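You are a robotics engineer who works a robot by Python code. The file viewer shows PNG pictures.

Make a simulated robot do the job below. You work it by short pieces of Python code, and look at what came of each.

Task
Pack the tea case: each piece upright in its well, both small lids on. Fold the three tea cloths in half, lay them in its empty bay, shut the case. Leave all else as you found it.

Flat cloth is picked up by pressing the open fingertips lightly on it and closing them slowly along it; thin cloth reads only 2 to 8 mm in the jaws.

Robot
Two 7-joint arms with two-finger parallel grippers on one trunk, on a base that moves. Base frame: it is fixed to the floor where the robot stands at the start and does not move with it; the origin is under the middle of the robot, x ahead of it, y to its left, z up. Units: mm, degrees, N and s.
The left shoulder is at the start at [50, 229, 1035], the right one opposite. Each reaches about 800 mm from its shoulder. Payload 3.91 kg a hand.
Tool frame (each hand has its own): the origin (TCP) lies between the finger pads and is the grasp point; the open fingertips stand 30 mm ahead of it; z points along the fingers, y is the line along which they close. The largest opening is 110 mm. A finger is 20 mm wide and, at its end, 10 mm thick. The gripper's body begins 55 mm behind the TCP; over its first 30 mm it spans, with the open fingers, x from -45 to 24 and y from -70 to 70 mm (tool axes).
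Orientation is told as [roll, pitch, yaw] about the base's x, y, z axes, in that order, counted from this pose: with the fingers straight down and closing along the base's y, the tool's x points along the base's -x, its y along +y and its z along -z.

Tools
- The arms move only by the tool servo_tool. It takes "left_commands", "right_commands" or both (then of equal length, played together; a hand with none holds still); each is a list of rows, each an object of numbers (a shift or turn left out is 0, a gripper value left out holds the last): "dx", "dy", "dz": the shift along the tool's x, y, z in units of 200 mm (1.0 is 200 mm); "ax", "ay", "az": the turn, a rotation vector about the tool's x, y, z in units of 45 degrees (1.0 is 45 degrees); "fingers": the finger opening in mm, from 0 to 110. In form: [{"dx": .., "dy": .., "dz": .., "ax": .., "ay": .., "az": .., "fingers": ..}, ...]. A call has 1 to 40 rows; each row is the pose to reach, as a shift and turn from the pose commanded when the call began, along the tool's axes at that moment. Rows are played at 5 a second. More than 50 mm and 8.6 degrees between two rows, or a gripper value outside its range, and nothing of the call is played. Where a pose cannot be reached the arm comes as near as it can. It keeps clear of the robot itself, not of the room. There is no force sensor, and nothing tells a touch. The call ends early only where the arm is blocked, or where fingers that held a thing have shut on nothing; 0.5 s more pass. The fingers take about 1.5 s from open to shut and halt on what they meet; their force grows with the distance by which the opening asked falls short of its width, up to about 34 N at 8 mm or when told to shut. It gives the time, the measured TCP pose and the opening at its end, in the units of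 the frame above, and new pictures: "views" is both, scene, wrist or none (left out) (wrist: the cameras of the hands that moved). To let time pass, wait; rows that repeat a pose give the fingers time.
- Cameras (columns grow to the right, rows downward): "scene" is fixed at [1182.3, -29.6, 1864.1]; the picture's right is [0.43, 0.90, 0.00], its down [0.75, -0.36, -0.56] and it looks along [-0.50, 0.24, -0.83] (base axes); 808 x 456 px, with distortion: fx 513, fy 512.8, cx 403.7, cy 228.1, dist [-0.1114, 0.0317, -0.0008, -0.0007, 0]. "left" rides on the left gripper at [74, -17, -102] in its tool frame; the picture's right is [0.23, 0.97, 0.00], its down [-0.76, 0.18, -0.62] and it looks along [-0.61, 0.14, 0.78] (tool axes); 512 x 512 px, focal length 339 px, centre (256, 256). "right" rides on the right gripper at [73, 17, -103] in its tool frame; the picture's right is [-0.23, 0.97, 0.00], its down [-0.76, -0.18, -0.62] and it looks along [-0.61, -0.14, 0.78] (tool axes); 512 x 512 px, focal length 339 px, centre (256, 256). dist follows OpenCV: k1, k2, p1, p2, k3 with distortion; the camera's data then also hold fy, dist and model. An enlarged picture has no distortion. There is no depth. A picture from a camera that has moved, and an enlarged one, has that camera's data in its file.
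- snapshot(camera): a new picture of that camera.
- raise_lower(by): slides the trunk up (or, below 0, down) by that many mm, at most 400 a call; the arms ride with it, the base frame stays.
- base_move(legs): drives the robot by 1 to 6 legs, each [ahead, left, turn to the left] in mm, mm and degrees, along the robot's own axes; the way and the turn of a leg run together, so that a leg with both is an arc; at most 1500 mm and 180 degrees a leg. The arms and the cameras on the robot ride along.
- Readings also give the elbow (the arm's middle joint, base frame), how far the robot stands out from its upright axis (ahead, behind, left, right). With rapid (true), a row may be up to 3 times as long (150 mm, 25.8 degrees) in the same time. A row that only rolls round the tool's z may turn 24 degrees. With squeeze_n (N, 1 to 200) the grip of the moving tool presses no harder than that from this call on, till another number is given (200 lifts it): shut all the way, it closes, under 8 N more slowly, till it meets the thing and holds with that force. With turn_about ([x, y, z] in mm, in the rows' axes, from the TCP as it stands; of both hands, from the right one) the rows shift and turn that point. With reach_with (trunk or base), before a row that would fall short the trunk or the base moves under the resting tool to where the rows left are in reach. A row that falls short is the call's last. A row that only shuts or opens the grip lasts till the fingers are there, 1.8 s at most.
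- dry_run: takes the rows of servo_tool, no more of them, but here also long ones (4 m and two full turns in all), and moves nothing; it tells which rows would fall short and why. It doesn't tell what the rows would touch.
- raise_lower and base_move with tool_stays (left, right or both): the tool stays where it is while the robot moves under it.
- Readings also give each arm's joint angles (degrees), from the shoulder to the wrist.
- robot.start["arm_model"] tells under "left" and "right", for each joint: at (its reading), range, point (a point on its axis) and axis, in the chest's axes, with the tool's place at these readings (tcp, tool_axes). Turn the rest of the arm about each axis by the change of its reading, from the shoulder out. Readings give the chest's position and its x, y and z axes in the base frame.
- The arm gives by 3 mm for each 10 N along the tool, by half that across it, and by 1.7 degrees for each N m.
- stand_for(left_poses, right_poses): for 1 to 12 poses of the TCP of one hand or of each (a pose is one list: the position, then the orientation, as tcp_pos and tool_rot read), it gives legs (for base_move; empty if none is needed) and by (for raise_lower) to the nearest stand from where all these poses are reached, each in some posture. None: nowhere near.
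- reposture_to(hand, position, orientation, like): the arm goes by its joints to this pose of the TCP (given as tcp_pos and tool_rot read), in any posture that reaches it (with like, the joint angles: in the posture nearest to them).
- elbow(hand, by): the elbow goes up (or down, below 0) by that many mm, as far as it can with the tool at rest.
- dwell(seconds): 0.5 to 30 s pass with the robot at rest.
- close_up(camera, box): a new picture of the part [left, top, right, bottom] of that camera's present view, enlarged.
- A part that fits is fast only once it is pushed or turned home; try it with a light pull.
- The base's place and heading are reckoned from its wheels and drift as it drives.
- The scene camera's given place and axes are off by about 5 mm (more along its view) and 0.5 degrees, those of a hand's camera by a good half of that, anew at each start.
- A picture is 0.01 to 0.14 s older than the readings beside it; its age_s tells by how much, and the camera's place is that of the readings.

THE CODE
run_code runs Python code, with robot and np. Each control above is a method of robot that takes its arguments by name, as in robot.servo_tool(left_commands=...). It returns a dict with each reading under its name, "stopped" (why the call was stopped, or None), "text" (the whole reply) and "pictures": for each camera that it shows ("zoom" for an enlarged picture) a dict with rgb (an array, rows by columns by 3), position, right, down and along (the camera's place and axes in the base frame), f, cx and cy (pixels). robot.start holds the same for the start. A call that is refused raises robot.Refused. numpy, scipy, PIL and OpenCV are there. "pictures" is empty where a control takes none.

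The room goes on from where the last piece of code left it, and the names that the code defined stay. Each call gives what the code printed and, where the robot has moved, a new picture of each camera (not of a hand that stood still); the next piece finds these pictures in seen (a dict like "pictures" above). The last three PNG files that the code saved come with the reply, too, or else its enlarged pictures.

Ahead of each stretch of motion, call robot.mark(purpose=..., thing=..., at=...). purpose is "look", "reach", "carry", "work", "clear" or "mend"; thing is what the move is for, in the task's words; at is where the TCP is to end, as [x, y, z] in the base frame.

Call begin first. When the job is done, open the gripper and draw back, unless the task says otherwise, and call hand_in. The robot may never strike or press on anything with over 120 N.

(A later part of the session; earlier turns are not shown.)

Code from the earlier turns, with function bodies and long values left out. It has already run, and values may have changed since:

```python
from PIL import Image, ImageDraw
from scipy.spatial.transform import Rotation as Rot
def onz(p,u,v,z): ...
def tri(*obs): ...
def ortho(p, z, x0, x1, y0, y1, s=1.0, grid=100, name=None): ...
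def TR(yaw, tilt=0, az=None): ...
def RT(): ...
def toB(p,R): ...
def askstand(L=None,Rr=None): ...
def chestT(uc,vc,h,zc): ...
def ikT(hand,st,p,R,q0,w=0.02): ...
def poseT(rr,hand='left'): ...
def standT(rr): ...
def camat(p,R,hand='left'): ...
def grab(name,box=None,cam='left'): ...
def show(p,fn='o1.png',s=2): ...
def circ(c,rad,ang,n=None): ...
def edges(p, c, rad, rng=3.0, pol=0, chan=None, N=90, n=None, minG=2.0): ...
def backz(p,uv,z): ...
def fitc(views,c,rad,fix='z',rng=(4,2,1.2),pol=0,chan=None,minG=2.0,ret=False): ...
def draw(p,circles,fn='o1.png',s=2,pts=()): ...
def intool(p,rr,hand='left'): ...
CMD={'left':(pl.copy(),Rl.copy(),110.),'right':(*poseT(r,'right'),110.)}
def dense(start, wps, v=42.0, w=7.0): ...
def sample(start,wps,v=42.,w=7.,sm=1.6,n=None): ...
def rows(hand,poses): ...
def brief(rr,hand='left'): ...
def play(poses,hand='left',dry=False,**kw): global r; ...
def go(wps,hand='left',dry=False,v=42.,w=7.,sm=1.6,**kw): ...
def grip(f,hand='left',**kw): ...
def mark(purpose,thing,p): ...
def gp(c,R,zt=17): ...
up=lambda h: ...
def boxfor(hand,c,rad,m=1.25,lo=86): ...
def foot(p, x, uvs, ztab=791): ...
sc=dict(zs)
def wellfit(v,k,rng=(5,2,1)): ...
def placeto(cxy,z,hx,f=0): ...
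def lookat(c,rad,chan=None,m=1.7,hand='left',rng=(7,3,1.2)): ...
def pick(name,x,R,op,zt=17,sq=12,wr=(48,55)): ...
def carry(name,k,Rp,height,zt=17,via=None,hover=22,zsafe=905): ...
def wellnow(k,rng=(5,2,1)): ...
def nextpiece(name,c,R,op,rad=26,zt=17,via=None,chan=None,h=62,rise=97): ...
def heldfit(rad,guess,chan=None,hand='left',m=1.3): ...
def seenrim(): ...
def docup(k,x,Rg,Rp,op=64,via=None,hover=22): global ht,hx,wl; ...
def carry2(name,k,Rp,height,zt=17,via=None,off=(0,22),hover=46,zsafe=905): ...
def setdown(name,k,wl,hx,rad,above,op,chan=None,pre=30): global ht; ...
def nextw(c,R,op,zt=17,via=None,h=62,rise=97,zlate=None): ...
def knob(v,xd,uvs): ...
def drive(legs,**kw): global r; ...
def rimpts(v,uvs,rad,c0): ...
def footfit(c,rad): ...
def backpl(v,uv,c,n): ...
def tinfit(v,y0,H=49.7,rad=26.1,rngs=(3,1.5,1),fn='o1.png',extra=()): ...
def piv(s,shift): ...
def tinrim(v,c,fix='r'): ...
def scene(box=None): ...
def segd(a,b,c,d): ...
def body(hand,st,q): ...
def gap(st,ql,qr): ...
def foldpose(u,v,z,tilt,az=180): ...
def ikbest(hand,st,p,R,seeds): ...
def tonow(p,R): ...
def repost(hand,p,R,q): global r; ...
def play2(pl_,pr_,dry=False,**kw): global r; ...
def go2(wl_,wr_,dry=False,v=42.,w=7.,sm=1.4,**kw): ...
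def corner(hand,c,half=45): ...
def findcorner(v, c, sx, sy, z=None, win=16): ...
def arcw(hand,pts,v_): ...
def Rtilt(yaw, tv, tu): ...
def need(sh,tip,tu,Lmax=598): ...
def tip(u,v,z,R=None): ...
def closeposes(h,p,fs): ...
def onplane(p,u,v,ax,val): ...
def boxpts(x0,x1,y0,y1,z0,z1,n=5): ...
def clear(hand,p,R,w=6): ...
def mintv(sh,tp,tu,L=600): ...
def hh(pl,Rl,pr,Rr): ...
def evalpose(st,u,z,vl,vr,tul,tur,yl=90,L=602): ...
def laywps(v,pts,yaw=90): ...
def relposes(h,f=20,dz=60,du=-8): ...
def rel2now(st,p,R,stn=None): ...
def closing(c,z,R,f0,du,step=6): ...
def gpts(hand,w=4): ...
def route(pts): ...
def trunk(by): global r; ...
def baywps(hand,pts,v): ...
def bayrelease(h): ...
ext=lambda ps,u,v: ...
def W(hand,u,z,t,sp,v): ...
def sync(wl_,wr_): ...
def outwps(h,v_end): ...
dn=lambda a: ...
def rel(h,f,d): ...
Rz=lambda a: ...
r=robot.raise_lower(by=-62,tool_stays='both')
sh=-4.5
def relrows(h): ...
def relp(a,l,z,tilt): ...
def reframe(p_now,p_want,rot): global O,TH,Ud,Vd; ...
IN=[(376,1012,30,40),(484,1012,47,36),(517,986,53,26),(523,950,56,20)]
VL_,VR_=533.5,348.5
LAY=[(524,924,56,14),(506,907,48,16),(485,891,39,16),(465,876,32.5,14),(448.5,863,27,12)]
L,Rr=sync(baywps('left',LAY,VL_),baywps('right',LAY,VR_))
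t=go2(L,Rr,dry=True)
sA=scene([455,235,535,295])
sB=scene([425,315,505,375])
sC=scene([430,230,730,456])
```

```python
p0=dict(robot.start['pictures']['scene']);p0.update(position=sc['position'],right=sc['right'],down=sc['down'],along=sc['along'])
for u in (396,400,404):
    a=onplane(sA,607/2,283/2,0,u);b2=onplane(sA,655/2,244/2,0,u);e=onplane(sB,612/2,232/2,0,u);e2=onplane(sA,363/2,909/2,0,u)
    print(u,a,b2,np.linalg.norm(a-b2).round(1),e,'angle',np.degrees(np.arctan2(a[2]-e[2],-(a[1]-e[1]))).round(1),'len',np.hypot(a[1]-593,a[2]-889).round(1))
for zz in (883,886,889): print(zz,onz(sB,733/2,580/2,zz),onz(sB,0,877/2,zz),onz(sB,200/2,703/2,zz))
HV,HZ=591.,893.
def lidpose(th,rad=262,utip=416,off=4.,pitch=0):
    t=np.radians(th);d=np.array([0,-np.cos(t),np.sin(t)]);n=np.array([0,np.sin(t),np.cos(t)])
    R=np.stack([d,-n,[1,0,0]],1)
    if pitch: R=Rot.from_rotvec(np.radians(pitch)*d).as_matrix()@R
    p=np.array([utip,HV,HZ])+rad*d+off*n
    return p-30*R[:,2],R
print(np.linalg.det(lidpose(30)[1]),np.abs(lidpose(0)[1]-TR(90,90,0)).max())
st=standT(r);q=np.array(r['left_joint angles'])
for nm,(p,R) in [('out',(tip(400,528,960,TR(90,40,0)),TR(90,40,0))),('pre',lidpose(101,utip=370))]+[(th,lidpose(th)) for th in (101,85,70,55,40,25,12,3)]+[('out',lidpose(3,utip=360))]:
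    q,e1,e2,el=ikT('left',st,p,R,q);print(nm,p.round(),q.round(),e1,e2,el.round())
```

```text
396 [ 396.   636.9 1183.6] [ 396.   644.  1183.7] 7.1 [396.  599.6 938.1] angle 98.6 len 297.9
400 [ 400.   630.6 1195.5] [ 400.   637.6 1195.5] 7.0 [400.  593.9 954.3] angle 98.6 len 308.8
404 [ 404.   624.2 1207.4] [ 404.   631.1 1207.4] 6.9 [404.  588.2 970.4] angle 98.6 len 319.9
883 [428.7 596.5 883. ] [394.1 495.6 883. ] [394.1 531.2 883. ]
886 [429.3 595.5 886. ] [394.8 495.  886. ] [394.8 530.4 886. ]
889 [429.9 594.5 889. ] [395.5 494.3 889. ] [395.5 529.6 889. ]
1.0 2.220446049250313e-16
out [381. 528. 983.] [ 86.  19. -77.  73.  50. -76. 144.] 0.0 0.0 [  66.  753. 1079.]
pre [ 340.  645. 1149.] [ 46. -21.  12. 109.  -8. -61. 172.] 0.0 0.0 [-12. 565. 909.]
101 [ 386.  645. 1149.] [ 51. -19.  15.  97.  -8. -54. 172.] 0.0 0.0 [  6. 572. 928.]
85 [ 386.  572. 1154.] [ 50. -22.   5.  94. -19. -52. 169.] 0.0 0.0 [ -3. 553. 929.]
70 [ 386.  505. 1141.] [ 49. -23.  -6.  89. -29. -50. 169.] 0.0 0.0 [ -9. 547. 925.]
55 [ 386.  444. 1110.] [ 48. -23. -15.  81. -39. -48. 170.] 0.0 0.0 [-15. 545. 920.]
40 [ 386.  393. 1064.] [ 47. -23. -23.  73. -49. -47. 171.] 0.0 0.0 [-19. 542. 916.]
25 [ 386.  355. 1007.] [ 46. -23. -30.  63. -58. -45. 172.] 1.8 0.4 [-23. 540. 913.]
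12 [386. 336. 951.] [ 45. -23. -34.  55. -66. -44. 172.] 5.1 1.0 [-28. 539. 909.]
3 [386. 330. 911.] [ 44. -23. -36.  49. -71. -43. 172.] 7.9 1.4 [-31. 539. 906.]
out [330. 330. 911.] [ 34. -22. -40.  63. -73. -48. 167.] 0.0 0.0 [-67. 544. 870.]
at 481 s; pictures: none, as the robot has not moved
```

```python
print({h:[j['range'] for j in robot.start['arm_model'][h]['joints']] if 'joints' in robot.start['arm_model'][h] else robot.start['arm_model'][h].keys() for h in('left','right')})
FL=np.diag([-1.,-1,1])
def trace(h,wps,st,show_every=3):
    q=np.array(r[h+'_joint angles'],float);P=sample(CMD[h],wps,42,7,1.4);worst=0
    for i,(p,R,f) in enumerate(P):
        q,e1,e2,el=ikT(h,st,p,R,q);worst=max(worst,e1)
        if i%show_every==0 or i==len(P)-1: print(i,p.round(),q.round(),e1,e2,el.round())
    print('worst',worst,len(P))
def lp(th,flip=False,**k):
    p,R=lidpose(th,**k);return p,(R@FL if flip else R)
print('RIGHT')
wr=[(tip(432,348,935,TR(90,25,0)),TR(90,25,0),20),(tip(380,420,1010,TR(65,50,0)),TR(65,50,0),30),(*lp(99,utip=365),40)]+[(*lp(th),20) for th in (99,85,70,55,40,25,12,3)]
trace('right',wr,st)
print('LEFT flipped')
wl=[(tip(432,532,935,TR(90,25,0)),TR(90,25,0),20),(tip(360,530,990,TR(50,45,0)),TR(50,45,0),30),(tip(340,580,1060,TR(-60,70,0)),TR(-60,70,0),30),(*lp(99,True,utip=365),40)]+[(*lp(th,True),20) for th in (99,85,70,55,40,25,12,3)]
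trace('left',wl,st)
```

```text
{'left': dict_keys(['at', 'range', 'point', 'axis', 'slides', 'tcp', 'tool_axes']), 'right': dict_keys(['at', 'range', 'point', 'axis', 'slides', 'tcp', 'tool_axes'])}
RIGHT
0 [432. 348. 904.] [ 85.  -2. -75.  24.  63. -67. -63.] 0.0 0.0 [  65.  242. 1074.]
3 [401. 369. 982.] [ 88.   9. -75.  53.  59. -75. -41.] 0.0 0.0 [  66.  184. 1091.]
6 [ 365.  411. 1021.] [ 87.  12. -75.  74.  43. -78.  -8.] 0.0 0.0 [  63.  165. 1086.]
9 [ 354.  448. 1045.] [ 92.   6. -81.  73.  38. -82. -12.] 0.0 0.0 [  67.  201. 1108.]
12 [ 351.  483. 1065.] [ 97.  -2. -88.  68.  36. -84. -25.] 0.0 0.0 [  64.  243. 1133.]
15 [ 347.  518. 1084.] [101.  -9. -94.  62.  34. -84. -38.] 0.0 0.0 [  56.  282. 1152.]
18 [ 343.  553. 1104.] [ 104.  -16. -100.   57.   32.  -81.  -53.] 0.0 0.0 [  44.  315. 1165.]
21 [ 340.  588. 1124.] [ 107.  -21. -105.   53.   31.  -77.  -68.] 0.0 0.0 [  31.  341. 1174.]
24 [ 336.  623. 1144.] [ 98. -23. -90.  50.  10. -74. -94.] 1.1 0.1 [  34.  351. 1135.]
27 [ 386.  616. 1152.] [ 97. -23. -90.  40.   8. -61. -98.] 7.7 0.8 [  35.  351. 1132.]
30 [ 386.  523. 1144.] [ 93.  -4. -85.  64.   3. -68. -80.] 0.0 0.0 [  65.  254. 1114.]
33 [ 386.  438. 1104.] [ 84.  11. -80.  80.  -4. -67. -62.] 0.0 0.0 [  63.  172. 1067.]
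36 [ 386.  374. 1036.] [ 71.  21. -75.  87. -14. -62. -40.] 0.0 0.0 [  38.  120. 1007.]
39 [386. 337. 951.] [ 58.  24. -71.  85. -28. -54. -15.] 0.0 0.0 [  6. 104. 949.]
41 [386. 330. 911.] [ 53.  23. -69.  81. -35. -51.  -2.] 0.0 0.0 [ -7. 109. 927.]
worst 13.6 42
LEFT flipped
0 [429. 533. 908.] [ 84.   3. -77.  33.  62. -69. 123.] 0.0 0.0 [  75.  668. 1071.]
3 [399. 532. 974.] [ 89.  12. -78.  55.  61. -78. 124.] 0.0 0.0 [  74.  715. 1095.]
6 [362. 531. 997.] [ 91.  22. -82.  78.  55. -78. 120.] 0.0 0.0 [  63.  765. 1103.]
9 [ 337.  534. 1016.] [ 94.  26. -86.  90.  50. -78. 110.] 0.0 0.0 [  54.  790. 1117.]
12 [ 332.  543. 1027.] [ 98.  28. -92.  93.  48. -78.  96.] 0.0 0.0 [  50.  795. 1135.]
15 [ 327.  552. 1038.] [102.  29. -97.  98.  44. -77.  81.] 0.0 0.0 [  43.  803. 1153.]
18 [ 322.  562. 1049.] [ 106.   31. -103.  102.   41.  -75.   67.] 0.0 0.0 [  34.  815. 1170.]
21 [ 317.  571. 1059.] [ 111.   34. -108.  107.   36.  -71.   52.] 0.0 0.0 [  21.  829. 1186.]
24 [ 313.  581. 1071.] [ 115.   38. -113.  110.   32.  -65.   38.] 0.0 0.0 [   5.  845. 1198.]
27 [ 319.  597. 1094.] [ 111.   43. -108.  111.   25.  -62.   53.] 0.0 0.0 [  -5.  869. 1178.]
30 [ 325.  613. 1118.] [ 106.   47. -101.  111.   18.  -61.   70.] 0.0 0.0 [ -12.  883. 1157.]
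33 [ 332.  629. 1141.] [101.  49. -95. 110.  12. -61.  88.] 0.0 0.0 [ -14.  890. 1139.]
36 [ 385.  618. 1152.] [100.  41. -93.  96.   9. -57.  92.] 0.0 0.0 [  14.  858. 1137.]
39 [ 386.  525. 1145.] [ 103.   26. -100.   90.   10.  -64.   79.] 0.0 0.0 [  49.  787. 1160.]
42 [ 386.  440. 1105.] [ 103.   10. -107.   81.   11.  -69.   66.] 0.0 0.0 [  68.  706. 1162.]
45 [ 386.  375. 1037.] [  99.   -4. -115.   68.   11.  -69.   55.] 0.0 0.0 [  71.  630. 1135.]
48 [386. 337. 951.] [  89.  -16. -125.   52.   10.  -66.   42.] 0.0 0.0 [  58.  570. 1081.]
50 [386. 330. 911.] [  83.  -20. -130.   43.    9.  -64.   36.] 0.0 0.0 [  46.  549. 1051.]
worst 0 51
at 481 s; pictures: none, as the robot has not moved
```

```python
HV,HZ=588.5,893.
l0=relrows('left');r0=relrows('right')
pre=lp(98.6,True,utip=366)
wl=outwps('left',0)[:2]+[(tip(372,536,975,TR(78,38,0)),TR(78,38,0),28,36),(tip(352,585,1075,TR(42,66,0)),TR(42,66,0),36,38),(*pre,36,34)]
wr=outwps('right',0)[:2]+[(tip(340,335,948,TR(90,12,0)),TR(90,12,0),40,36),(tip(150,140,965,TR(100)),TR(100),44,26)]
Ls=sample(l0[-1],wl,42,7,1.4);n=len(Ls)
Rs=sample(r0[-1],wr,42,7,1.4);print(n,len(Rs))
n=max(n,len(Rs))
PL=l0+sample(l0[-1],wl,42,7,1.4,n);PR=r0+sample(r0[-1],wr,42,7,1.4,n)
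print([clear('left',p[0]-np.array([sh,-2,0]),p[1],p[2]) for p in PL]);print([clear('right',p[0]-np.array([sh,-2,0]),p[1],p[2]) for p in PR])
t=play2(PL,PR,dry=True)
```

```text
20 17
[(4, 'left'), (5, 'left'), (7, 'left'), (17, 'left'), (22, 'left'), (33, 'lid'), (41, 'lid'), (52, 'lid'), (56, 'lid'), (51, 'lid'), (47, 'lid'), (44, 'lid'), (41, 'lid'), (40, 'lid'), (39, 'lid'), (35, 'lid'), (31, 'lid'), (27, 'lid'), (24, 'lid'), (22, 'lid'), (20, 'lid'), (20, 'lid')]
[(6, 'left'), (8, 'left'), (8, 'left'), (16, 'left'), (19, 'left'), (26, 'left'), (42, 'left'), (58, 'left'), (70, 'left'), (81, 'left'), (91, 'left'), (103, 'left'), (117, 'left'), (133, 'left'), (151, 'left'), (170, 'left'), (189, 'left'), (209, 'left'), (230, 'left'), (250, 'left'), (268, 'left'), (275, 'left')]
22 every row is in reach
at 481 s; pictures: scene
```

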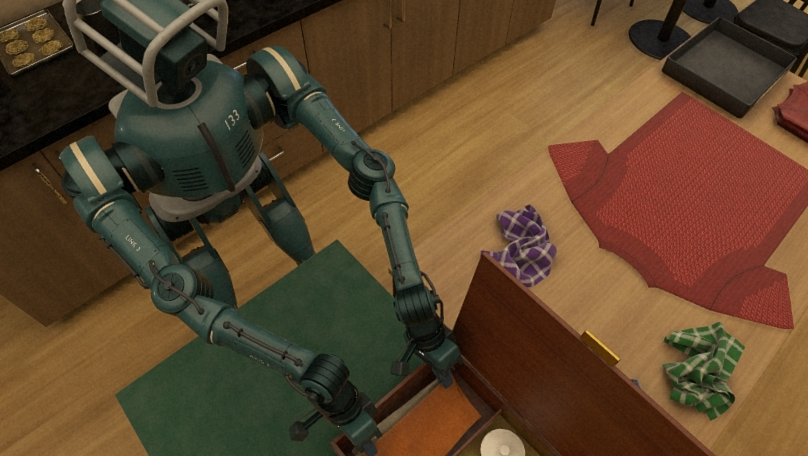

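```python
Rp=TR(48,35,45)
wr=outwps('right',0)[:2]+[(tip(345,330,950,TR(84,22,8)),TR(84,22,8),40,36),(tip(205,120,975,Rp),Rp,70,26)]
n=max(len(sample(l0[-1],wl,42,7,1.4)),len(sample(r0[-1],wr,42,7,1.4)))
PL=l0+sample(l0[-1],wl,42,7,1.4,n);PR=r0+sample(r0[-1],wr,42,7,1.4,n)
print([clear('right',p[0]-np.array([sh,-2,0]),p[1],p[2])[0] for p in PR])
t=play2(PL,PR,dry=True)
if 'every row' in t:
    mark('reach','case lid',pre[0])
    play2(PL,PR)
    s_=scene([335,345,535,456]);show(s_,'o1.png',2)
    pl=grab('l',cam='left');pr=grab('r',cam='right')
    show(pl,'o2.png',2);show(pr,'o3.png',2)
```

```text
[6, 8, 8, 15, 19, 26, 40, 57, 73, 82, 90, 99, 113, 129, 147, 166, 186, 206, 228, 249, 267, 273]
22 every row is in reach
t=486.1 left tcp [ 336.4  630.8 1150.2] err [ 0.4 -0.8 -1.3] 0.6 w 36.5 q [104.  48. -98. 109.   9. -61.  99.] elb [ -13.  886. 1148.] chest z 1096.9 
t=486.1 right tcp [ 193.5  104.3 1001.9] err [ 0.7 -3.5  2.3] 0.3 w 69.4 q [ 71.  75. -56. 103. 100. -73. -22.] elb [-152.  -79. 1075.] chest z 1096.9
at 486 s; pictures: scene, right, left, o1.png, o2.png, o3.png
```

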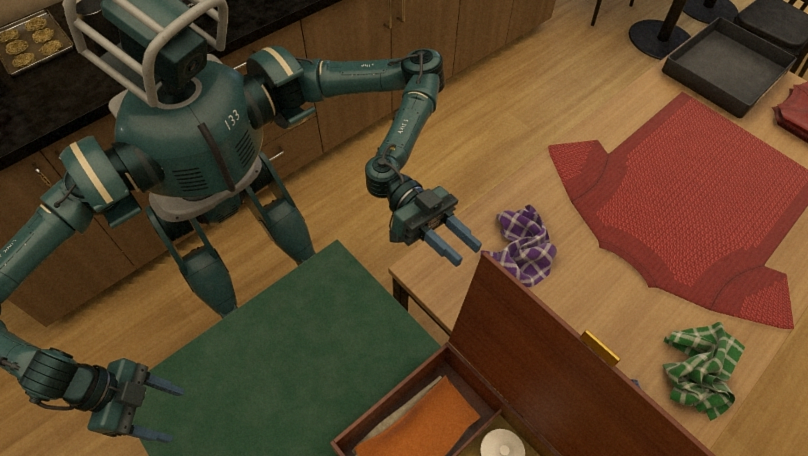

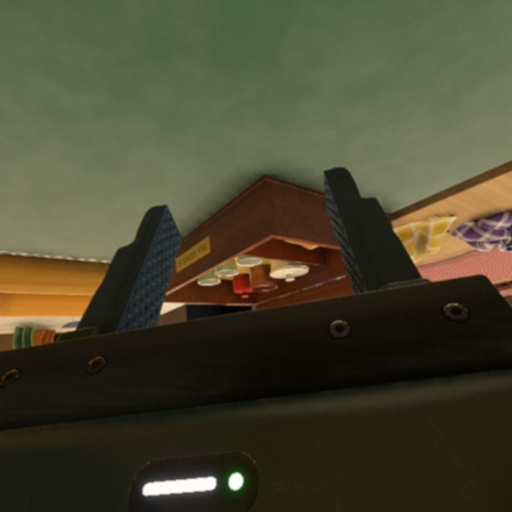

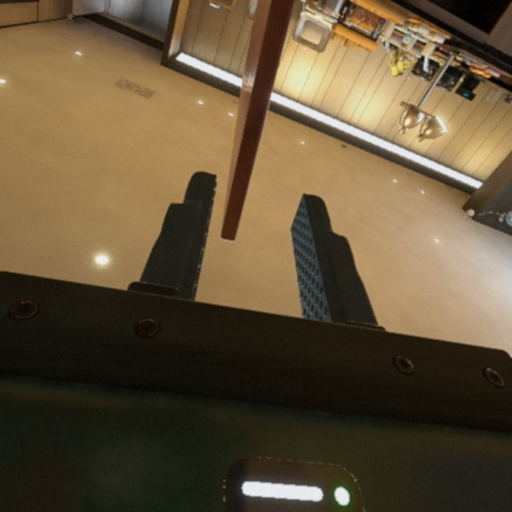

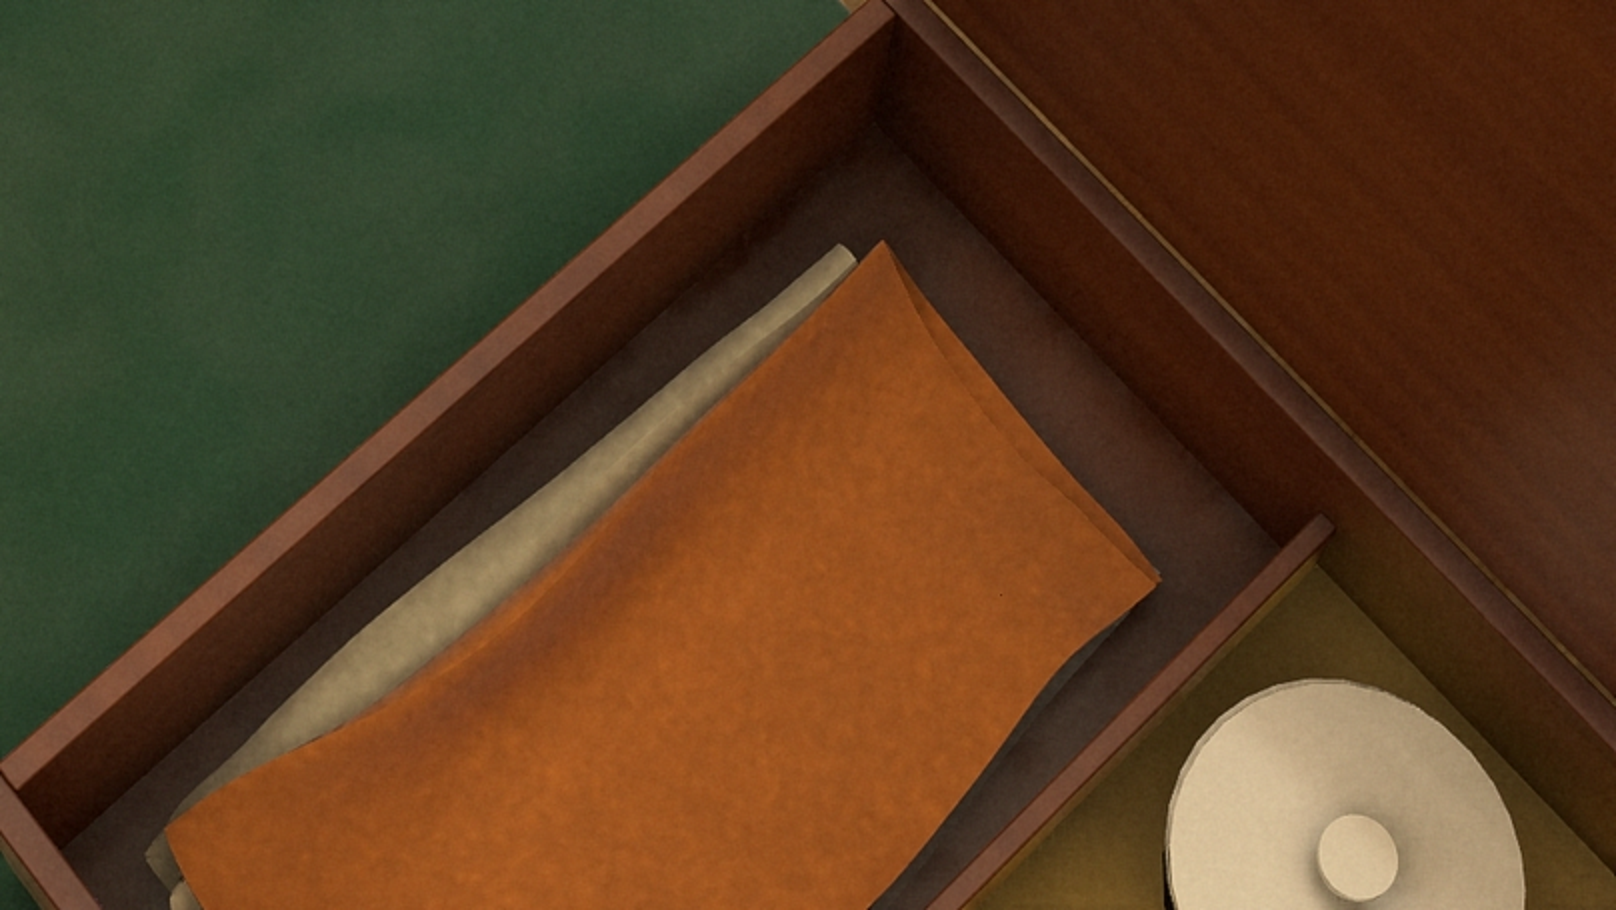

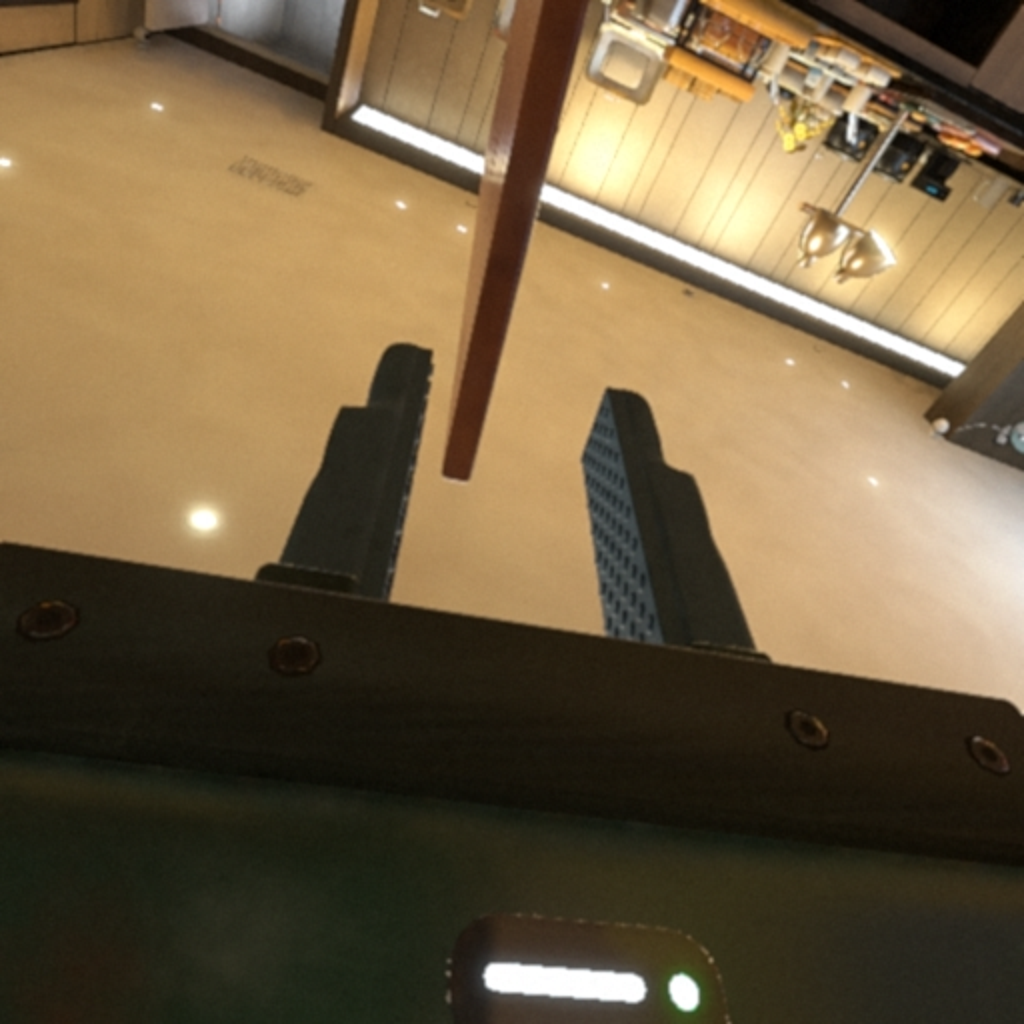

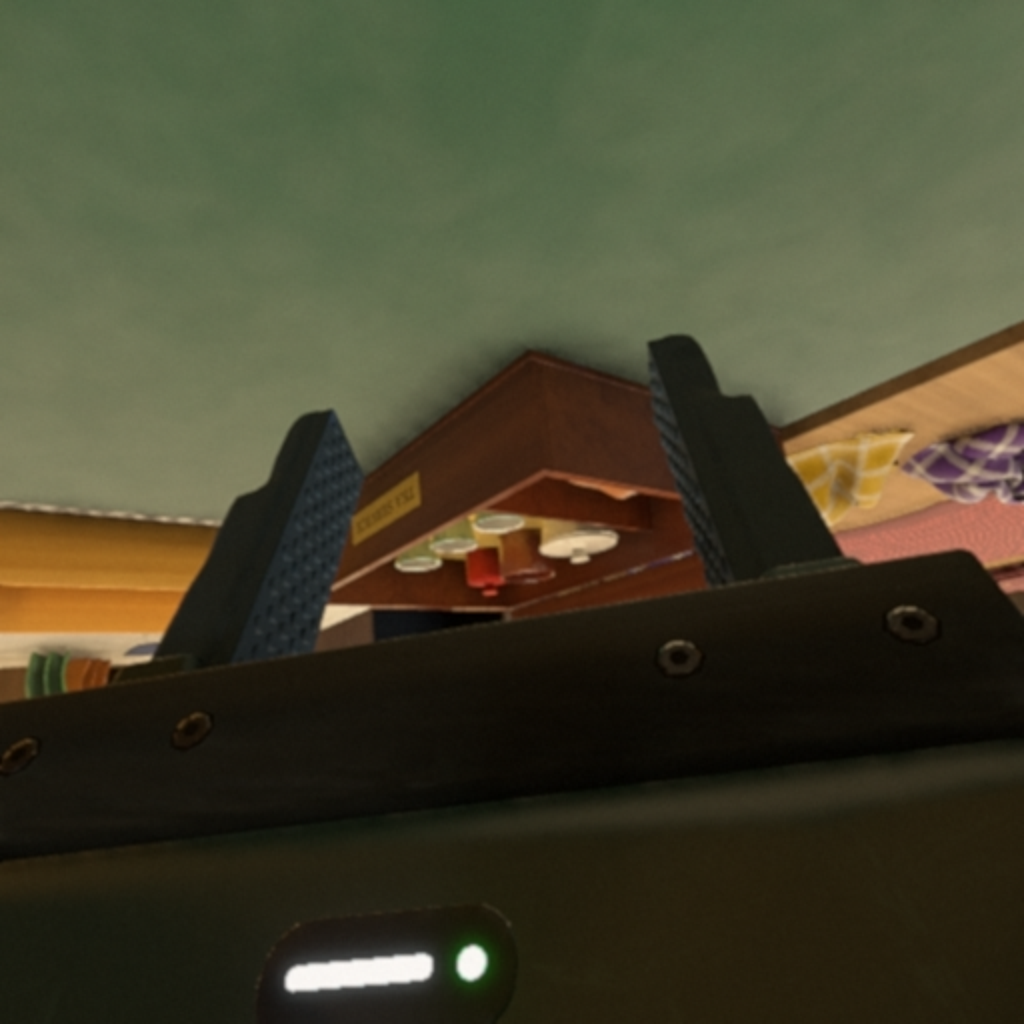

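```python
z=grab('z',[180,200,360,380],'right')
Image.fromarray(z['rgb'][::-1,::-1]).resize((1280,1280),Image.BICUBIC).save('o1.png')
z2=grab('z',[265,222,335,292],'right')
Image.fromarray(z2['rgb'][::-1,::-1]).resize((1024,1024),Image.BICUBIC).save('o2.png')
ortho(s_,828,390,590,290,600,3.5,25,'o3.png')
for (u,v) in [(312,249),(283,240),(298,244)]:
    print([onplane(pr,u,v,0,U).round() for U in (430,450,500,540)])
zl=grab('z',[190,160,290,260],'left')
```

```text
[array([430., 400., 893.]), array([450., 422., 884.]), array([500., 478., 861.]), array([540., 523., 843.])]
[array([430., 343., 886.]), array([450., 361., 877.]), array([500., 409., 853.]), array([540., 447., 834.])]
[array([430., 371., 889.]), array([450., 392., 879.]), array([500., 444., 856.]), array([540., 485., 837.])]
at 486 s; pictures: o1.png, o2.png, o3.png
```

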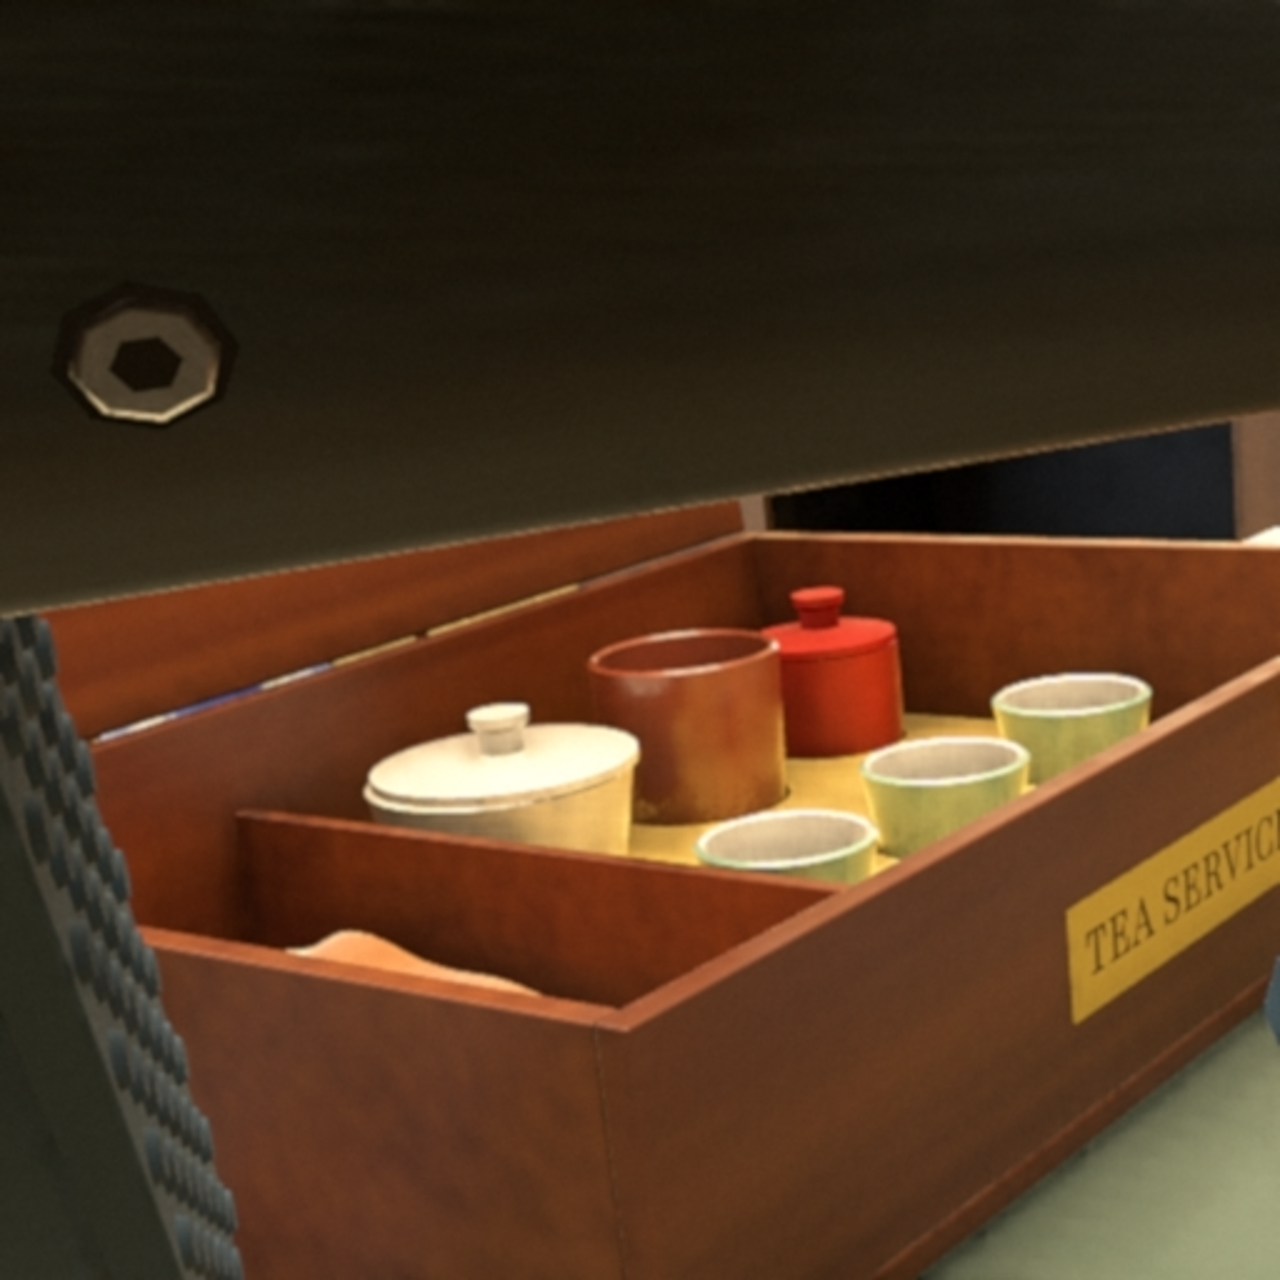

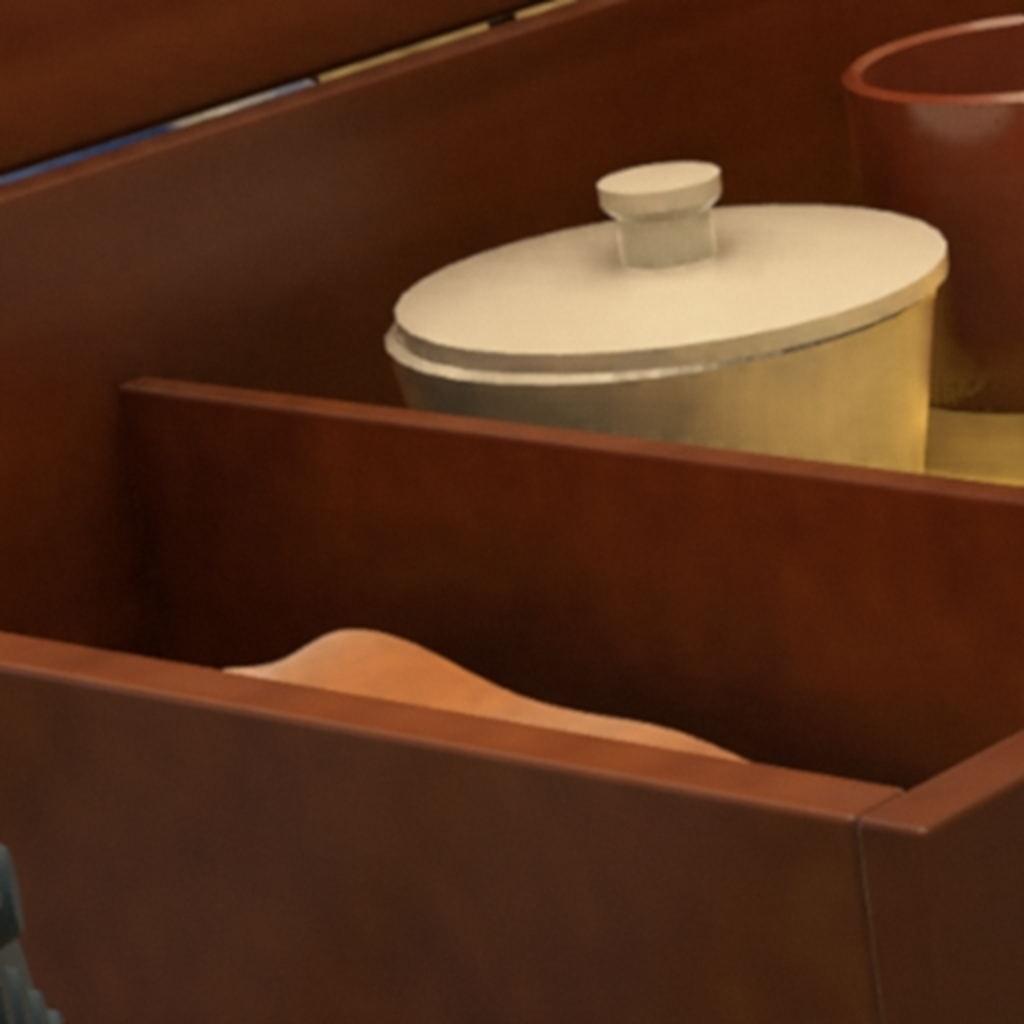

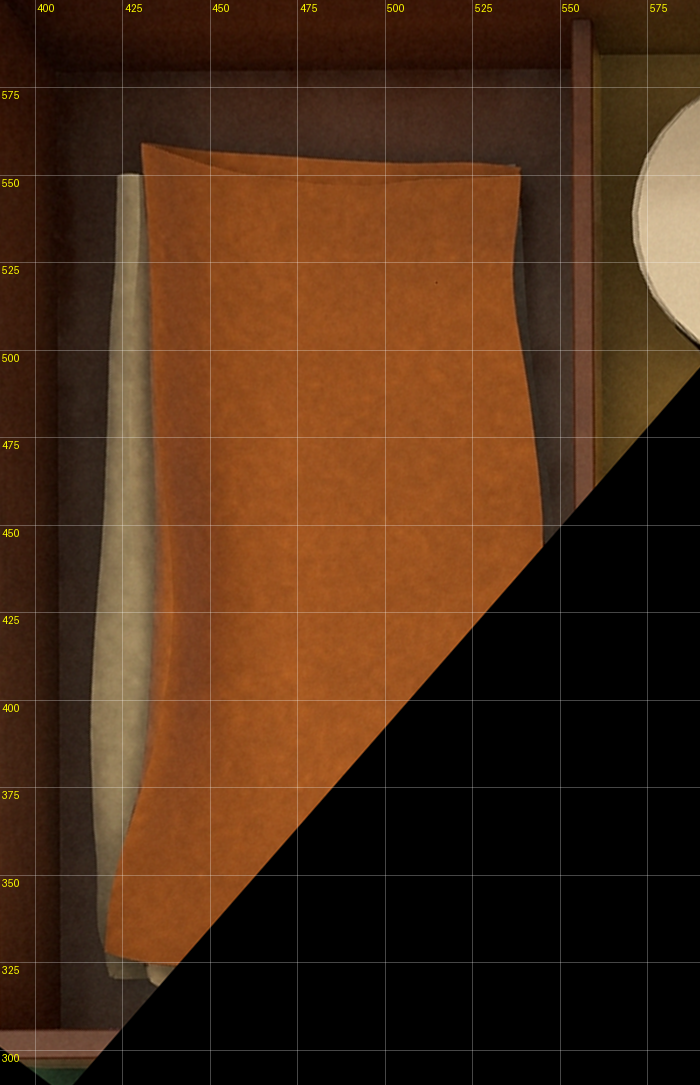

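```python
zl=grab('z',[190,160,290,260],'left');show(zl,'o1.png',2)
pl=grab('l',cam='left')
for U in (396,399,402):
    print(U,[onplane(pl,u/2,v/2,0,U).round(1) for u,v in [(445,478),(469,480),(541,0),(588,0),(494,240),(532,240)]])
print(tri((pl,469/2,480/2),(sA,655/2,244/2)),tri((pl,445/2,478/2),(sA,607/2,283/2)))
print(tri((pl,445/2,478/2),(sA,655/2,244/2)),tri((pl,469/2,480/2),(sA,607/2,283/2)))
print(pl['position'],poseT(r,'left'))
```

```text
396 [array([ 396. ,  627.6, 1195.3]), array([ 396. ,  634.4, 1193.4]), array([ 396. ,  609.4, 1081.5]), array([ 396. ,  617.7, 1078.2]), array([ 396. ,  616.8, 1126.3]), array([ 396. ,  625. , 1123.1])]
399 [array([ 399. ,  628. , 1197.5]), array([ 399. ,  634.9, 1195.5]), array([ 399. ,  609.5, 1081.5]), array([ 399. ,  618. , 1078.1]), array([ 399. ,  617.1, 1127.2]), array([ 399. ,  625.4, 1123.9])]
402 [array([ 402. ,  628.4, 1199.7]), array([ 402. ,  635.5, 1197.6]), array([ 402. ,  609.6, 1081.6]), array([ 402. ,  618.2, 1078.1]), array([ 402. ,  617.3, 1128.1]), array([ 402. ,  625.8, 1124.7])]
(array([ 401.1,  635.8, 1197.6]), [0.6, 0.6]) (array([ 401.3,  628.4, 1199.3]), [0.1, 0.1])
(array([ 404.4,  630.7, 1203.6]), [2.5, 2.5]) (array([ 398.1,  633.4, 1193.3]), [1.7, 1.7])
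[ 234.   603.9 1078.9] (array([ 336.4,  630.8, 1150.2]), array([[ 0. ,  0. ,  1. ],
       [-0.1,  1. , -0. ],
       [-1. , -0.1,  0. ]]))
at 486 s; pictures: o1.png
```

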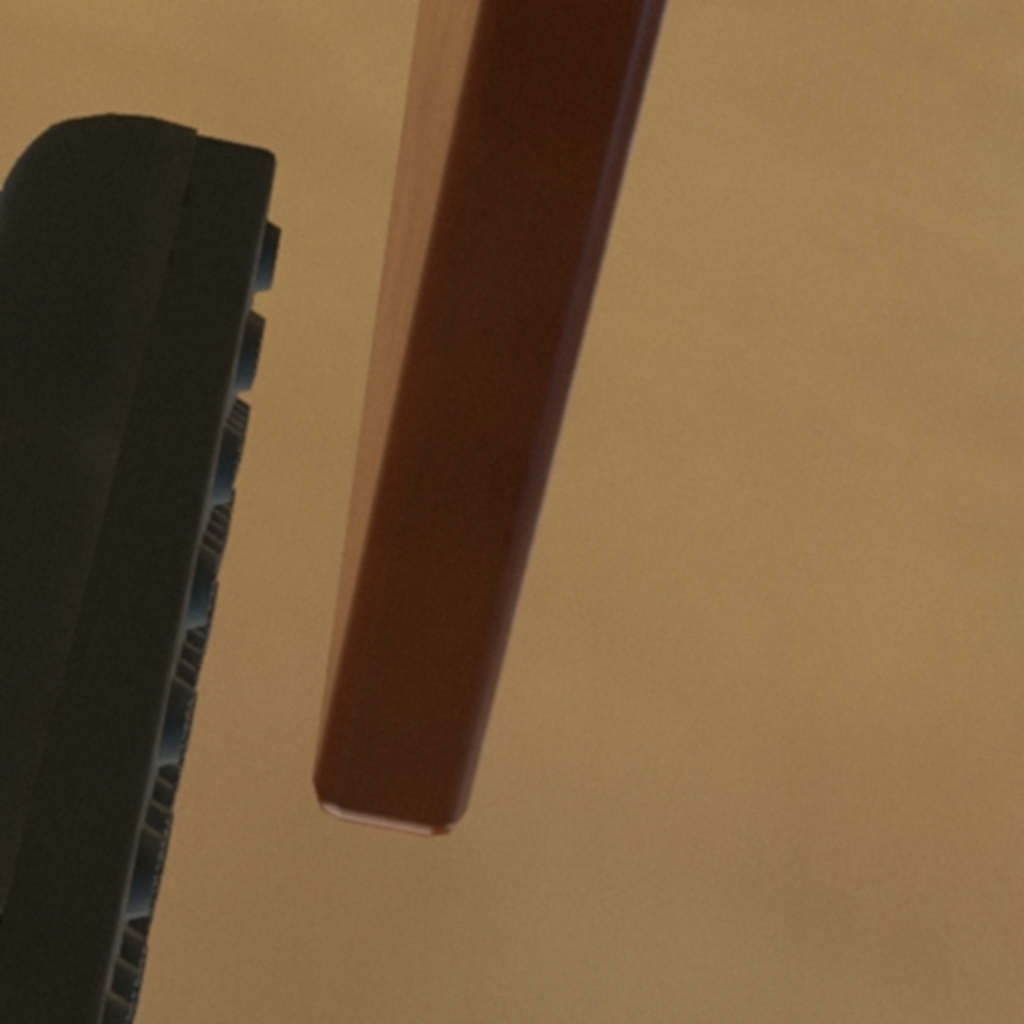

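```python
HV,HZ=584.3,896.
K=dict(off=0.,rad=264,utip=417)
wl=[(*lp(99.1,True,off=0.,rad=262,utip=385),32,18),(*lp(99.1,True,**K),22,14),(*lp(96,True,**K),14,10)]+[(*lp(th,True,**K),14,sp) for th,sp in [(90,16),(83,24),(76,28),(68,28),(60,28),(52,28),(44,28),(36,28),(28,26),(20,22),(12,16)]]
P=sample(CMD['left'],wl,42,7,1.0)
for p,R,f in P:
    d=p-np.array([0,HV,HZ]);print(round(p[0]+30),round(np.hypot(d[1],d[2]),1),round(np.degrees(np.arctan2(d[2],-d[1])),1),round(np.degrees(np.arctan2(-R[2,0],R[1,0])),1),round(f))
t=play(P,'left',dry=True)
```

```text
374 260.7 99.9 98.8 33
389 262.2 99.1 99.1 29
403 263.1 99.1 99.1 24
415 263.8 98.9 98.9 20
417 263.9 97.2 97.2 14
417 263.7 94.6 94.6 14
417 263.7 91.2 91.2 14
417 263.5 86.9 86.9 14
417 263.6 81.7 81.7 14
417 263.5 75.9 75.9 14
417 263.4 70.1 70.1 14
417 263.4 64.2 64.2 14
417 263.5 58.4 58.4 14
417 263.5 52.6 52.6 14
417 263.4 46.8 46.8 14
417 263.4 40.9 40.9 14
417 263.5 35.2 35.2 14
417 263.5 29.8 29.8 14
417 263.4 24.9 24.9 14
417 263.6 20.5 20.5 14
417 263.4 16.9 16.9 14
417 263.6 13.6 13.6 14
417 264.0 12.0 12.0 14
23 every row is in reach
at 486 s; pictures: scene
```

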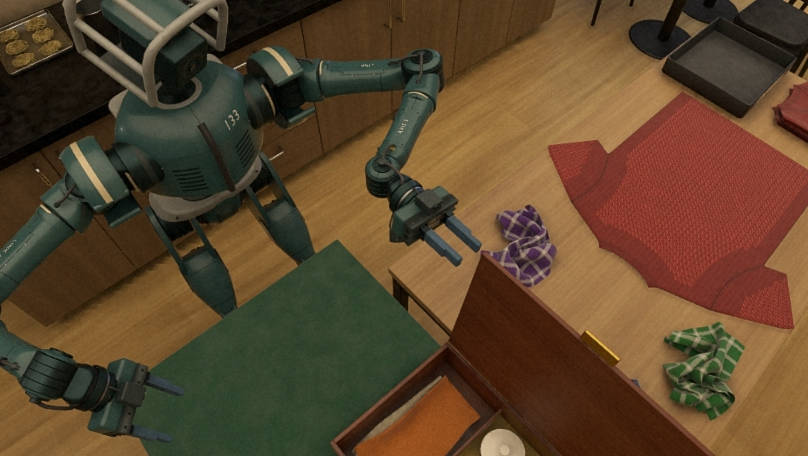

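```python
K=dict(off=0.,rad=264,utip=423)
wl=[(*lp(99.1,True,off=0.,rad=262,utip=385),32,18),(*lp(99.1,True,**K),20,14),(*lp(96,True,**K),14,10)]
mark('reach','case lid',wl[-1][0])
go(wl,'left',sm=1.0)
show(grab('l',cam='left'),'o1.png',2);show(scene([440,215,540,290]),'o2.png',1.5)
```

```text
t=487.9 left tcp [ 393.8  610.9 1157.7] err [ 0.8 -1.  -0.9] 0.4 w 13.9 q [104.  38. -98.  94.  10. -55.  96.] elb [  18.  848. 1155.] chest z 1096.8
at 488 s; pictures: scene, left, o1.png, o2.png
```

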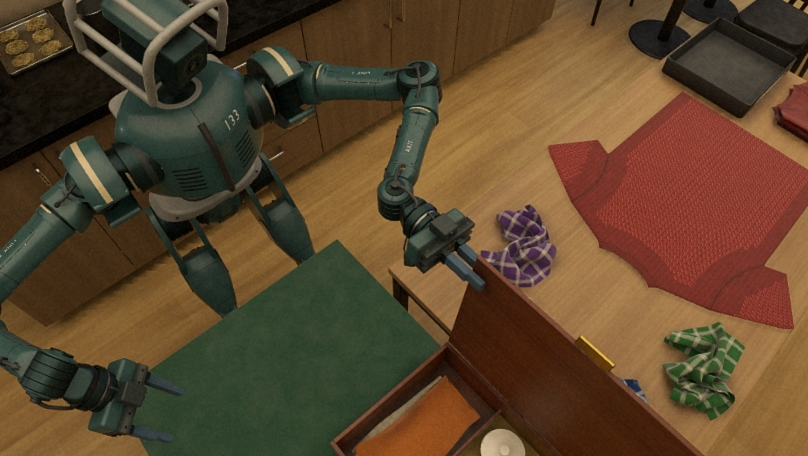

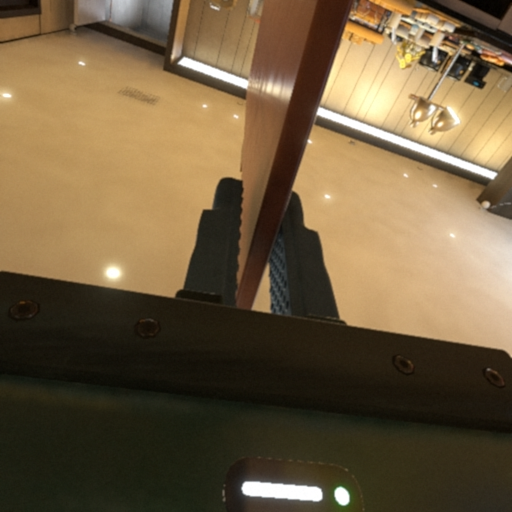

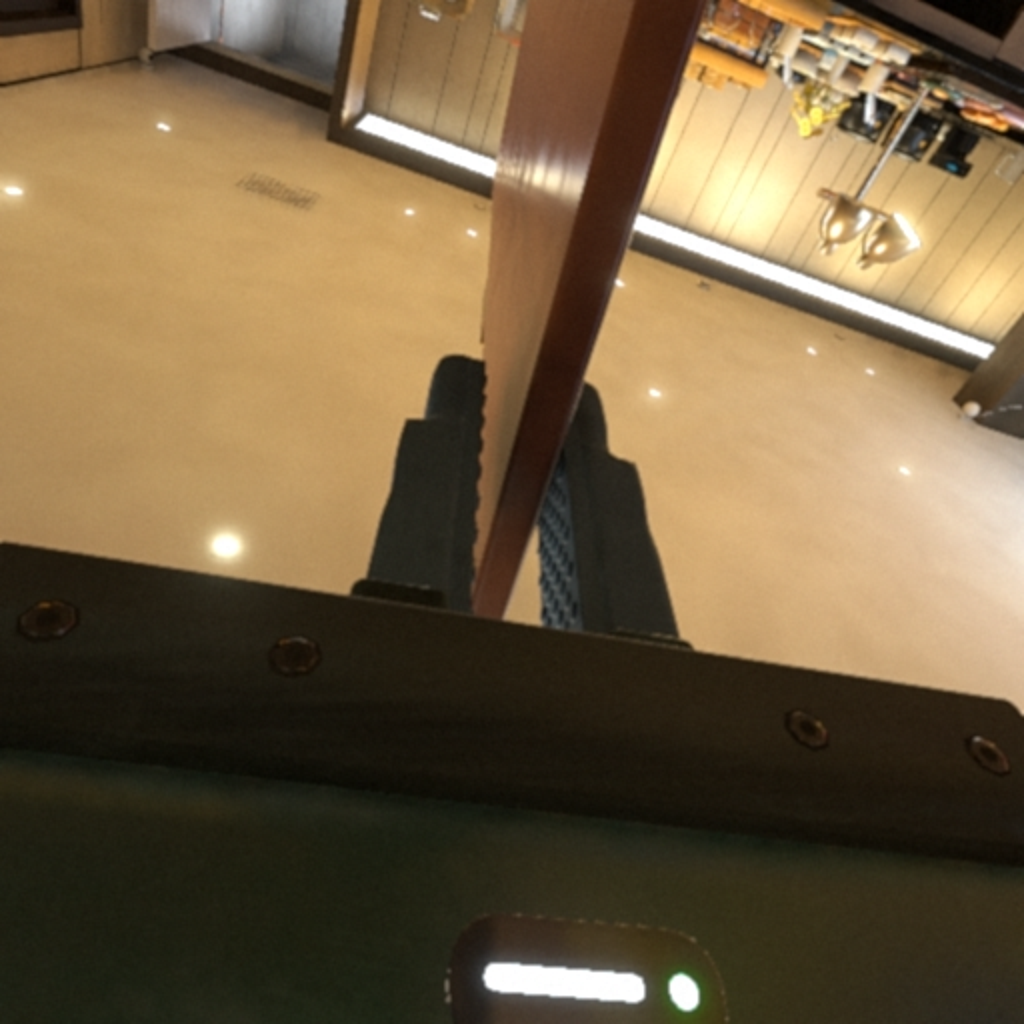

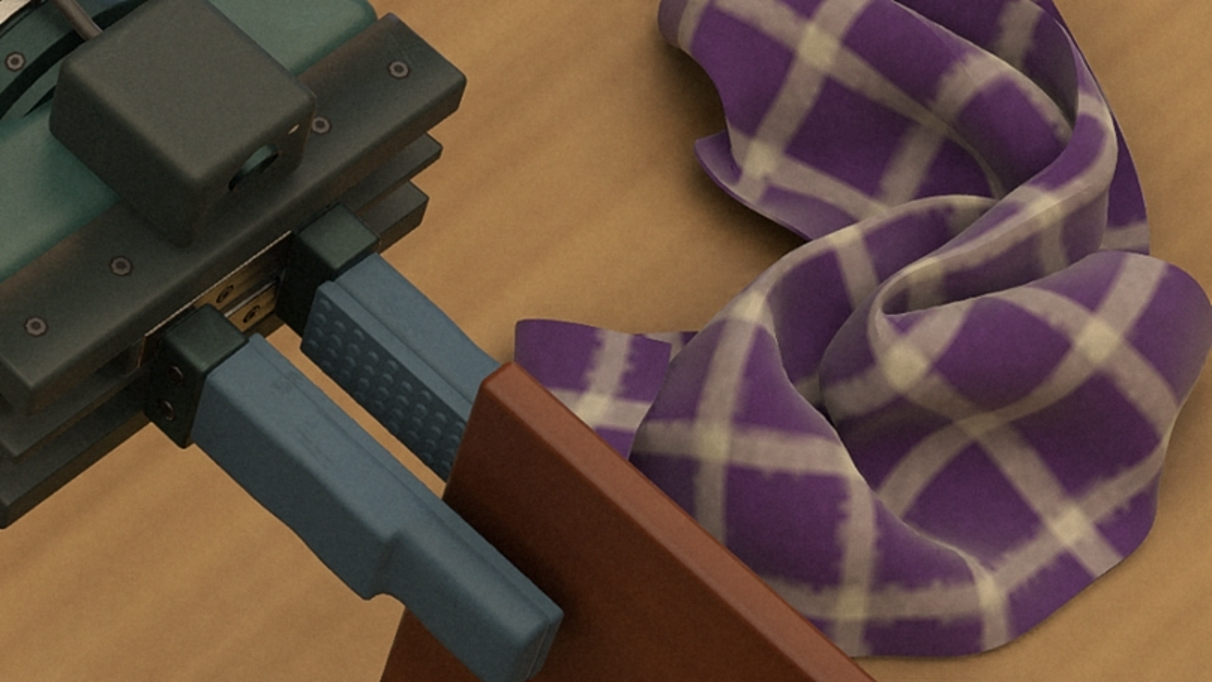

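```python
wl=[(*lp(th,True,off=0.,rad=264,utip=ut),14,sp) for th,sp,ut in [(90,16,423),(83,24,423),(76,28,423),(68,28,423),(60,28,423),(52,28,423),(44,28,423),(36,28,423),(28,26,422),(20,22,420),(11,16,418)]]
t=go(wl,'left',dry=True,sm=1.0)
if 'every row' in t:
    mark('work','case lid',wl[-1][0])
    go(wl,'left',sm=1.0)
    pl=grab('l',cam='left');show(pl,'o1.png',2);show(scene([280,330,500,456]),'o2.png',1.5)
    z=grab('z',[200,190,340,330],'right');Image.fromarray(z['rgb'][::-1,::-1]).resize((1024,1024),Image.BICUBIC).save('o3.png')
```

```text
18 every row is in reach
t=491.9 left tcp [388.6 323.6 945.1] err [ 0.6 -1.6 -1.3] 0.2 w 13.9 q [  83.  -16. -116.   46.    1.  -65.   36.] elb [  53.  564. 1052.] chest z 1097.4
at 492 s; pictures: scene, left, o1.png, o2.png, o3.png
```

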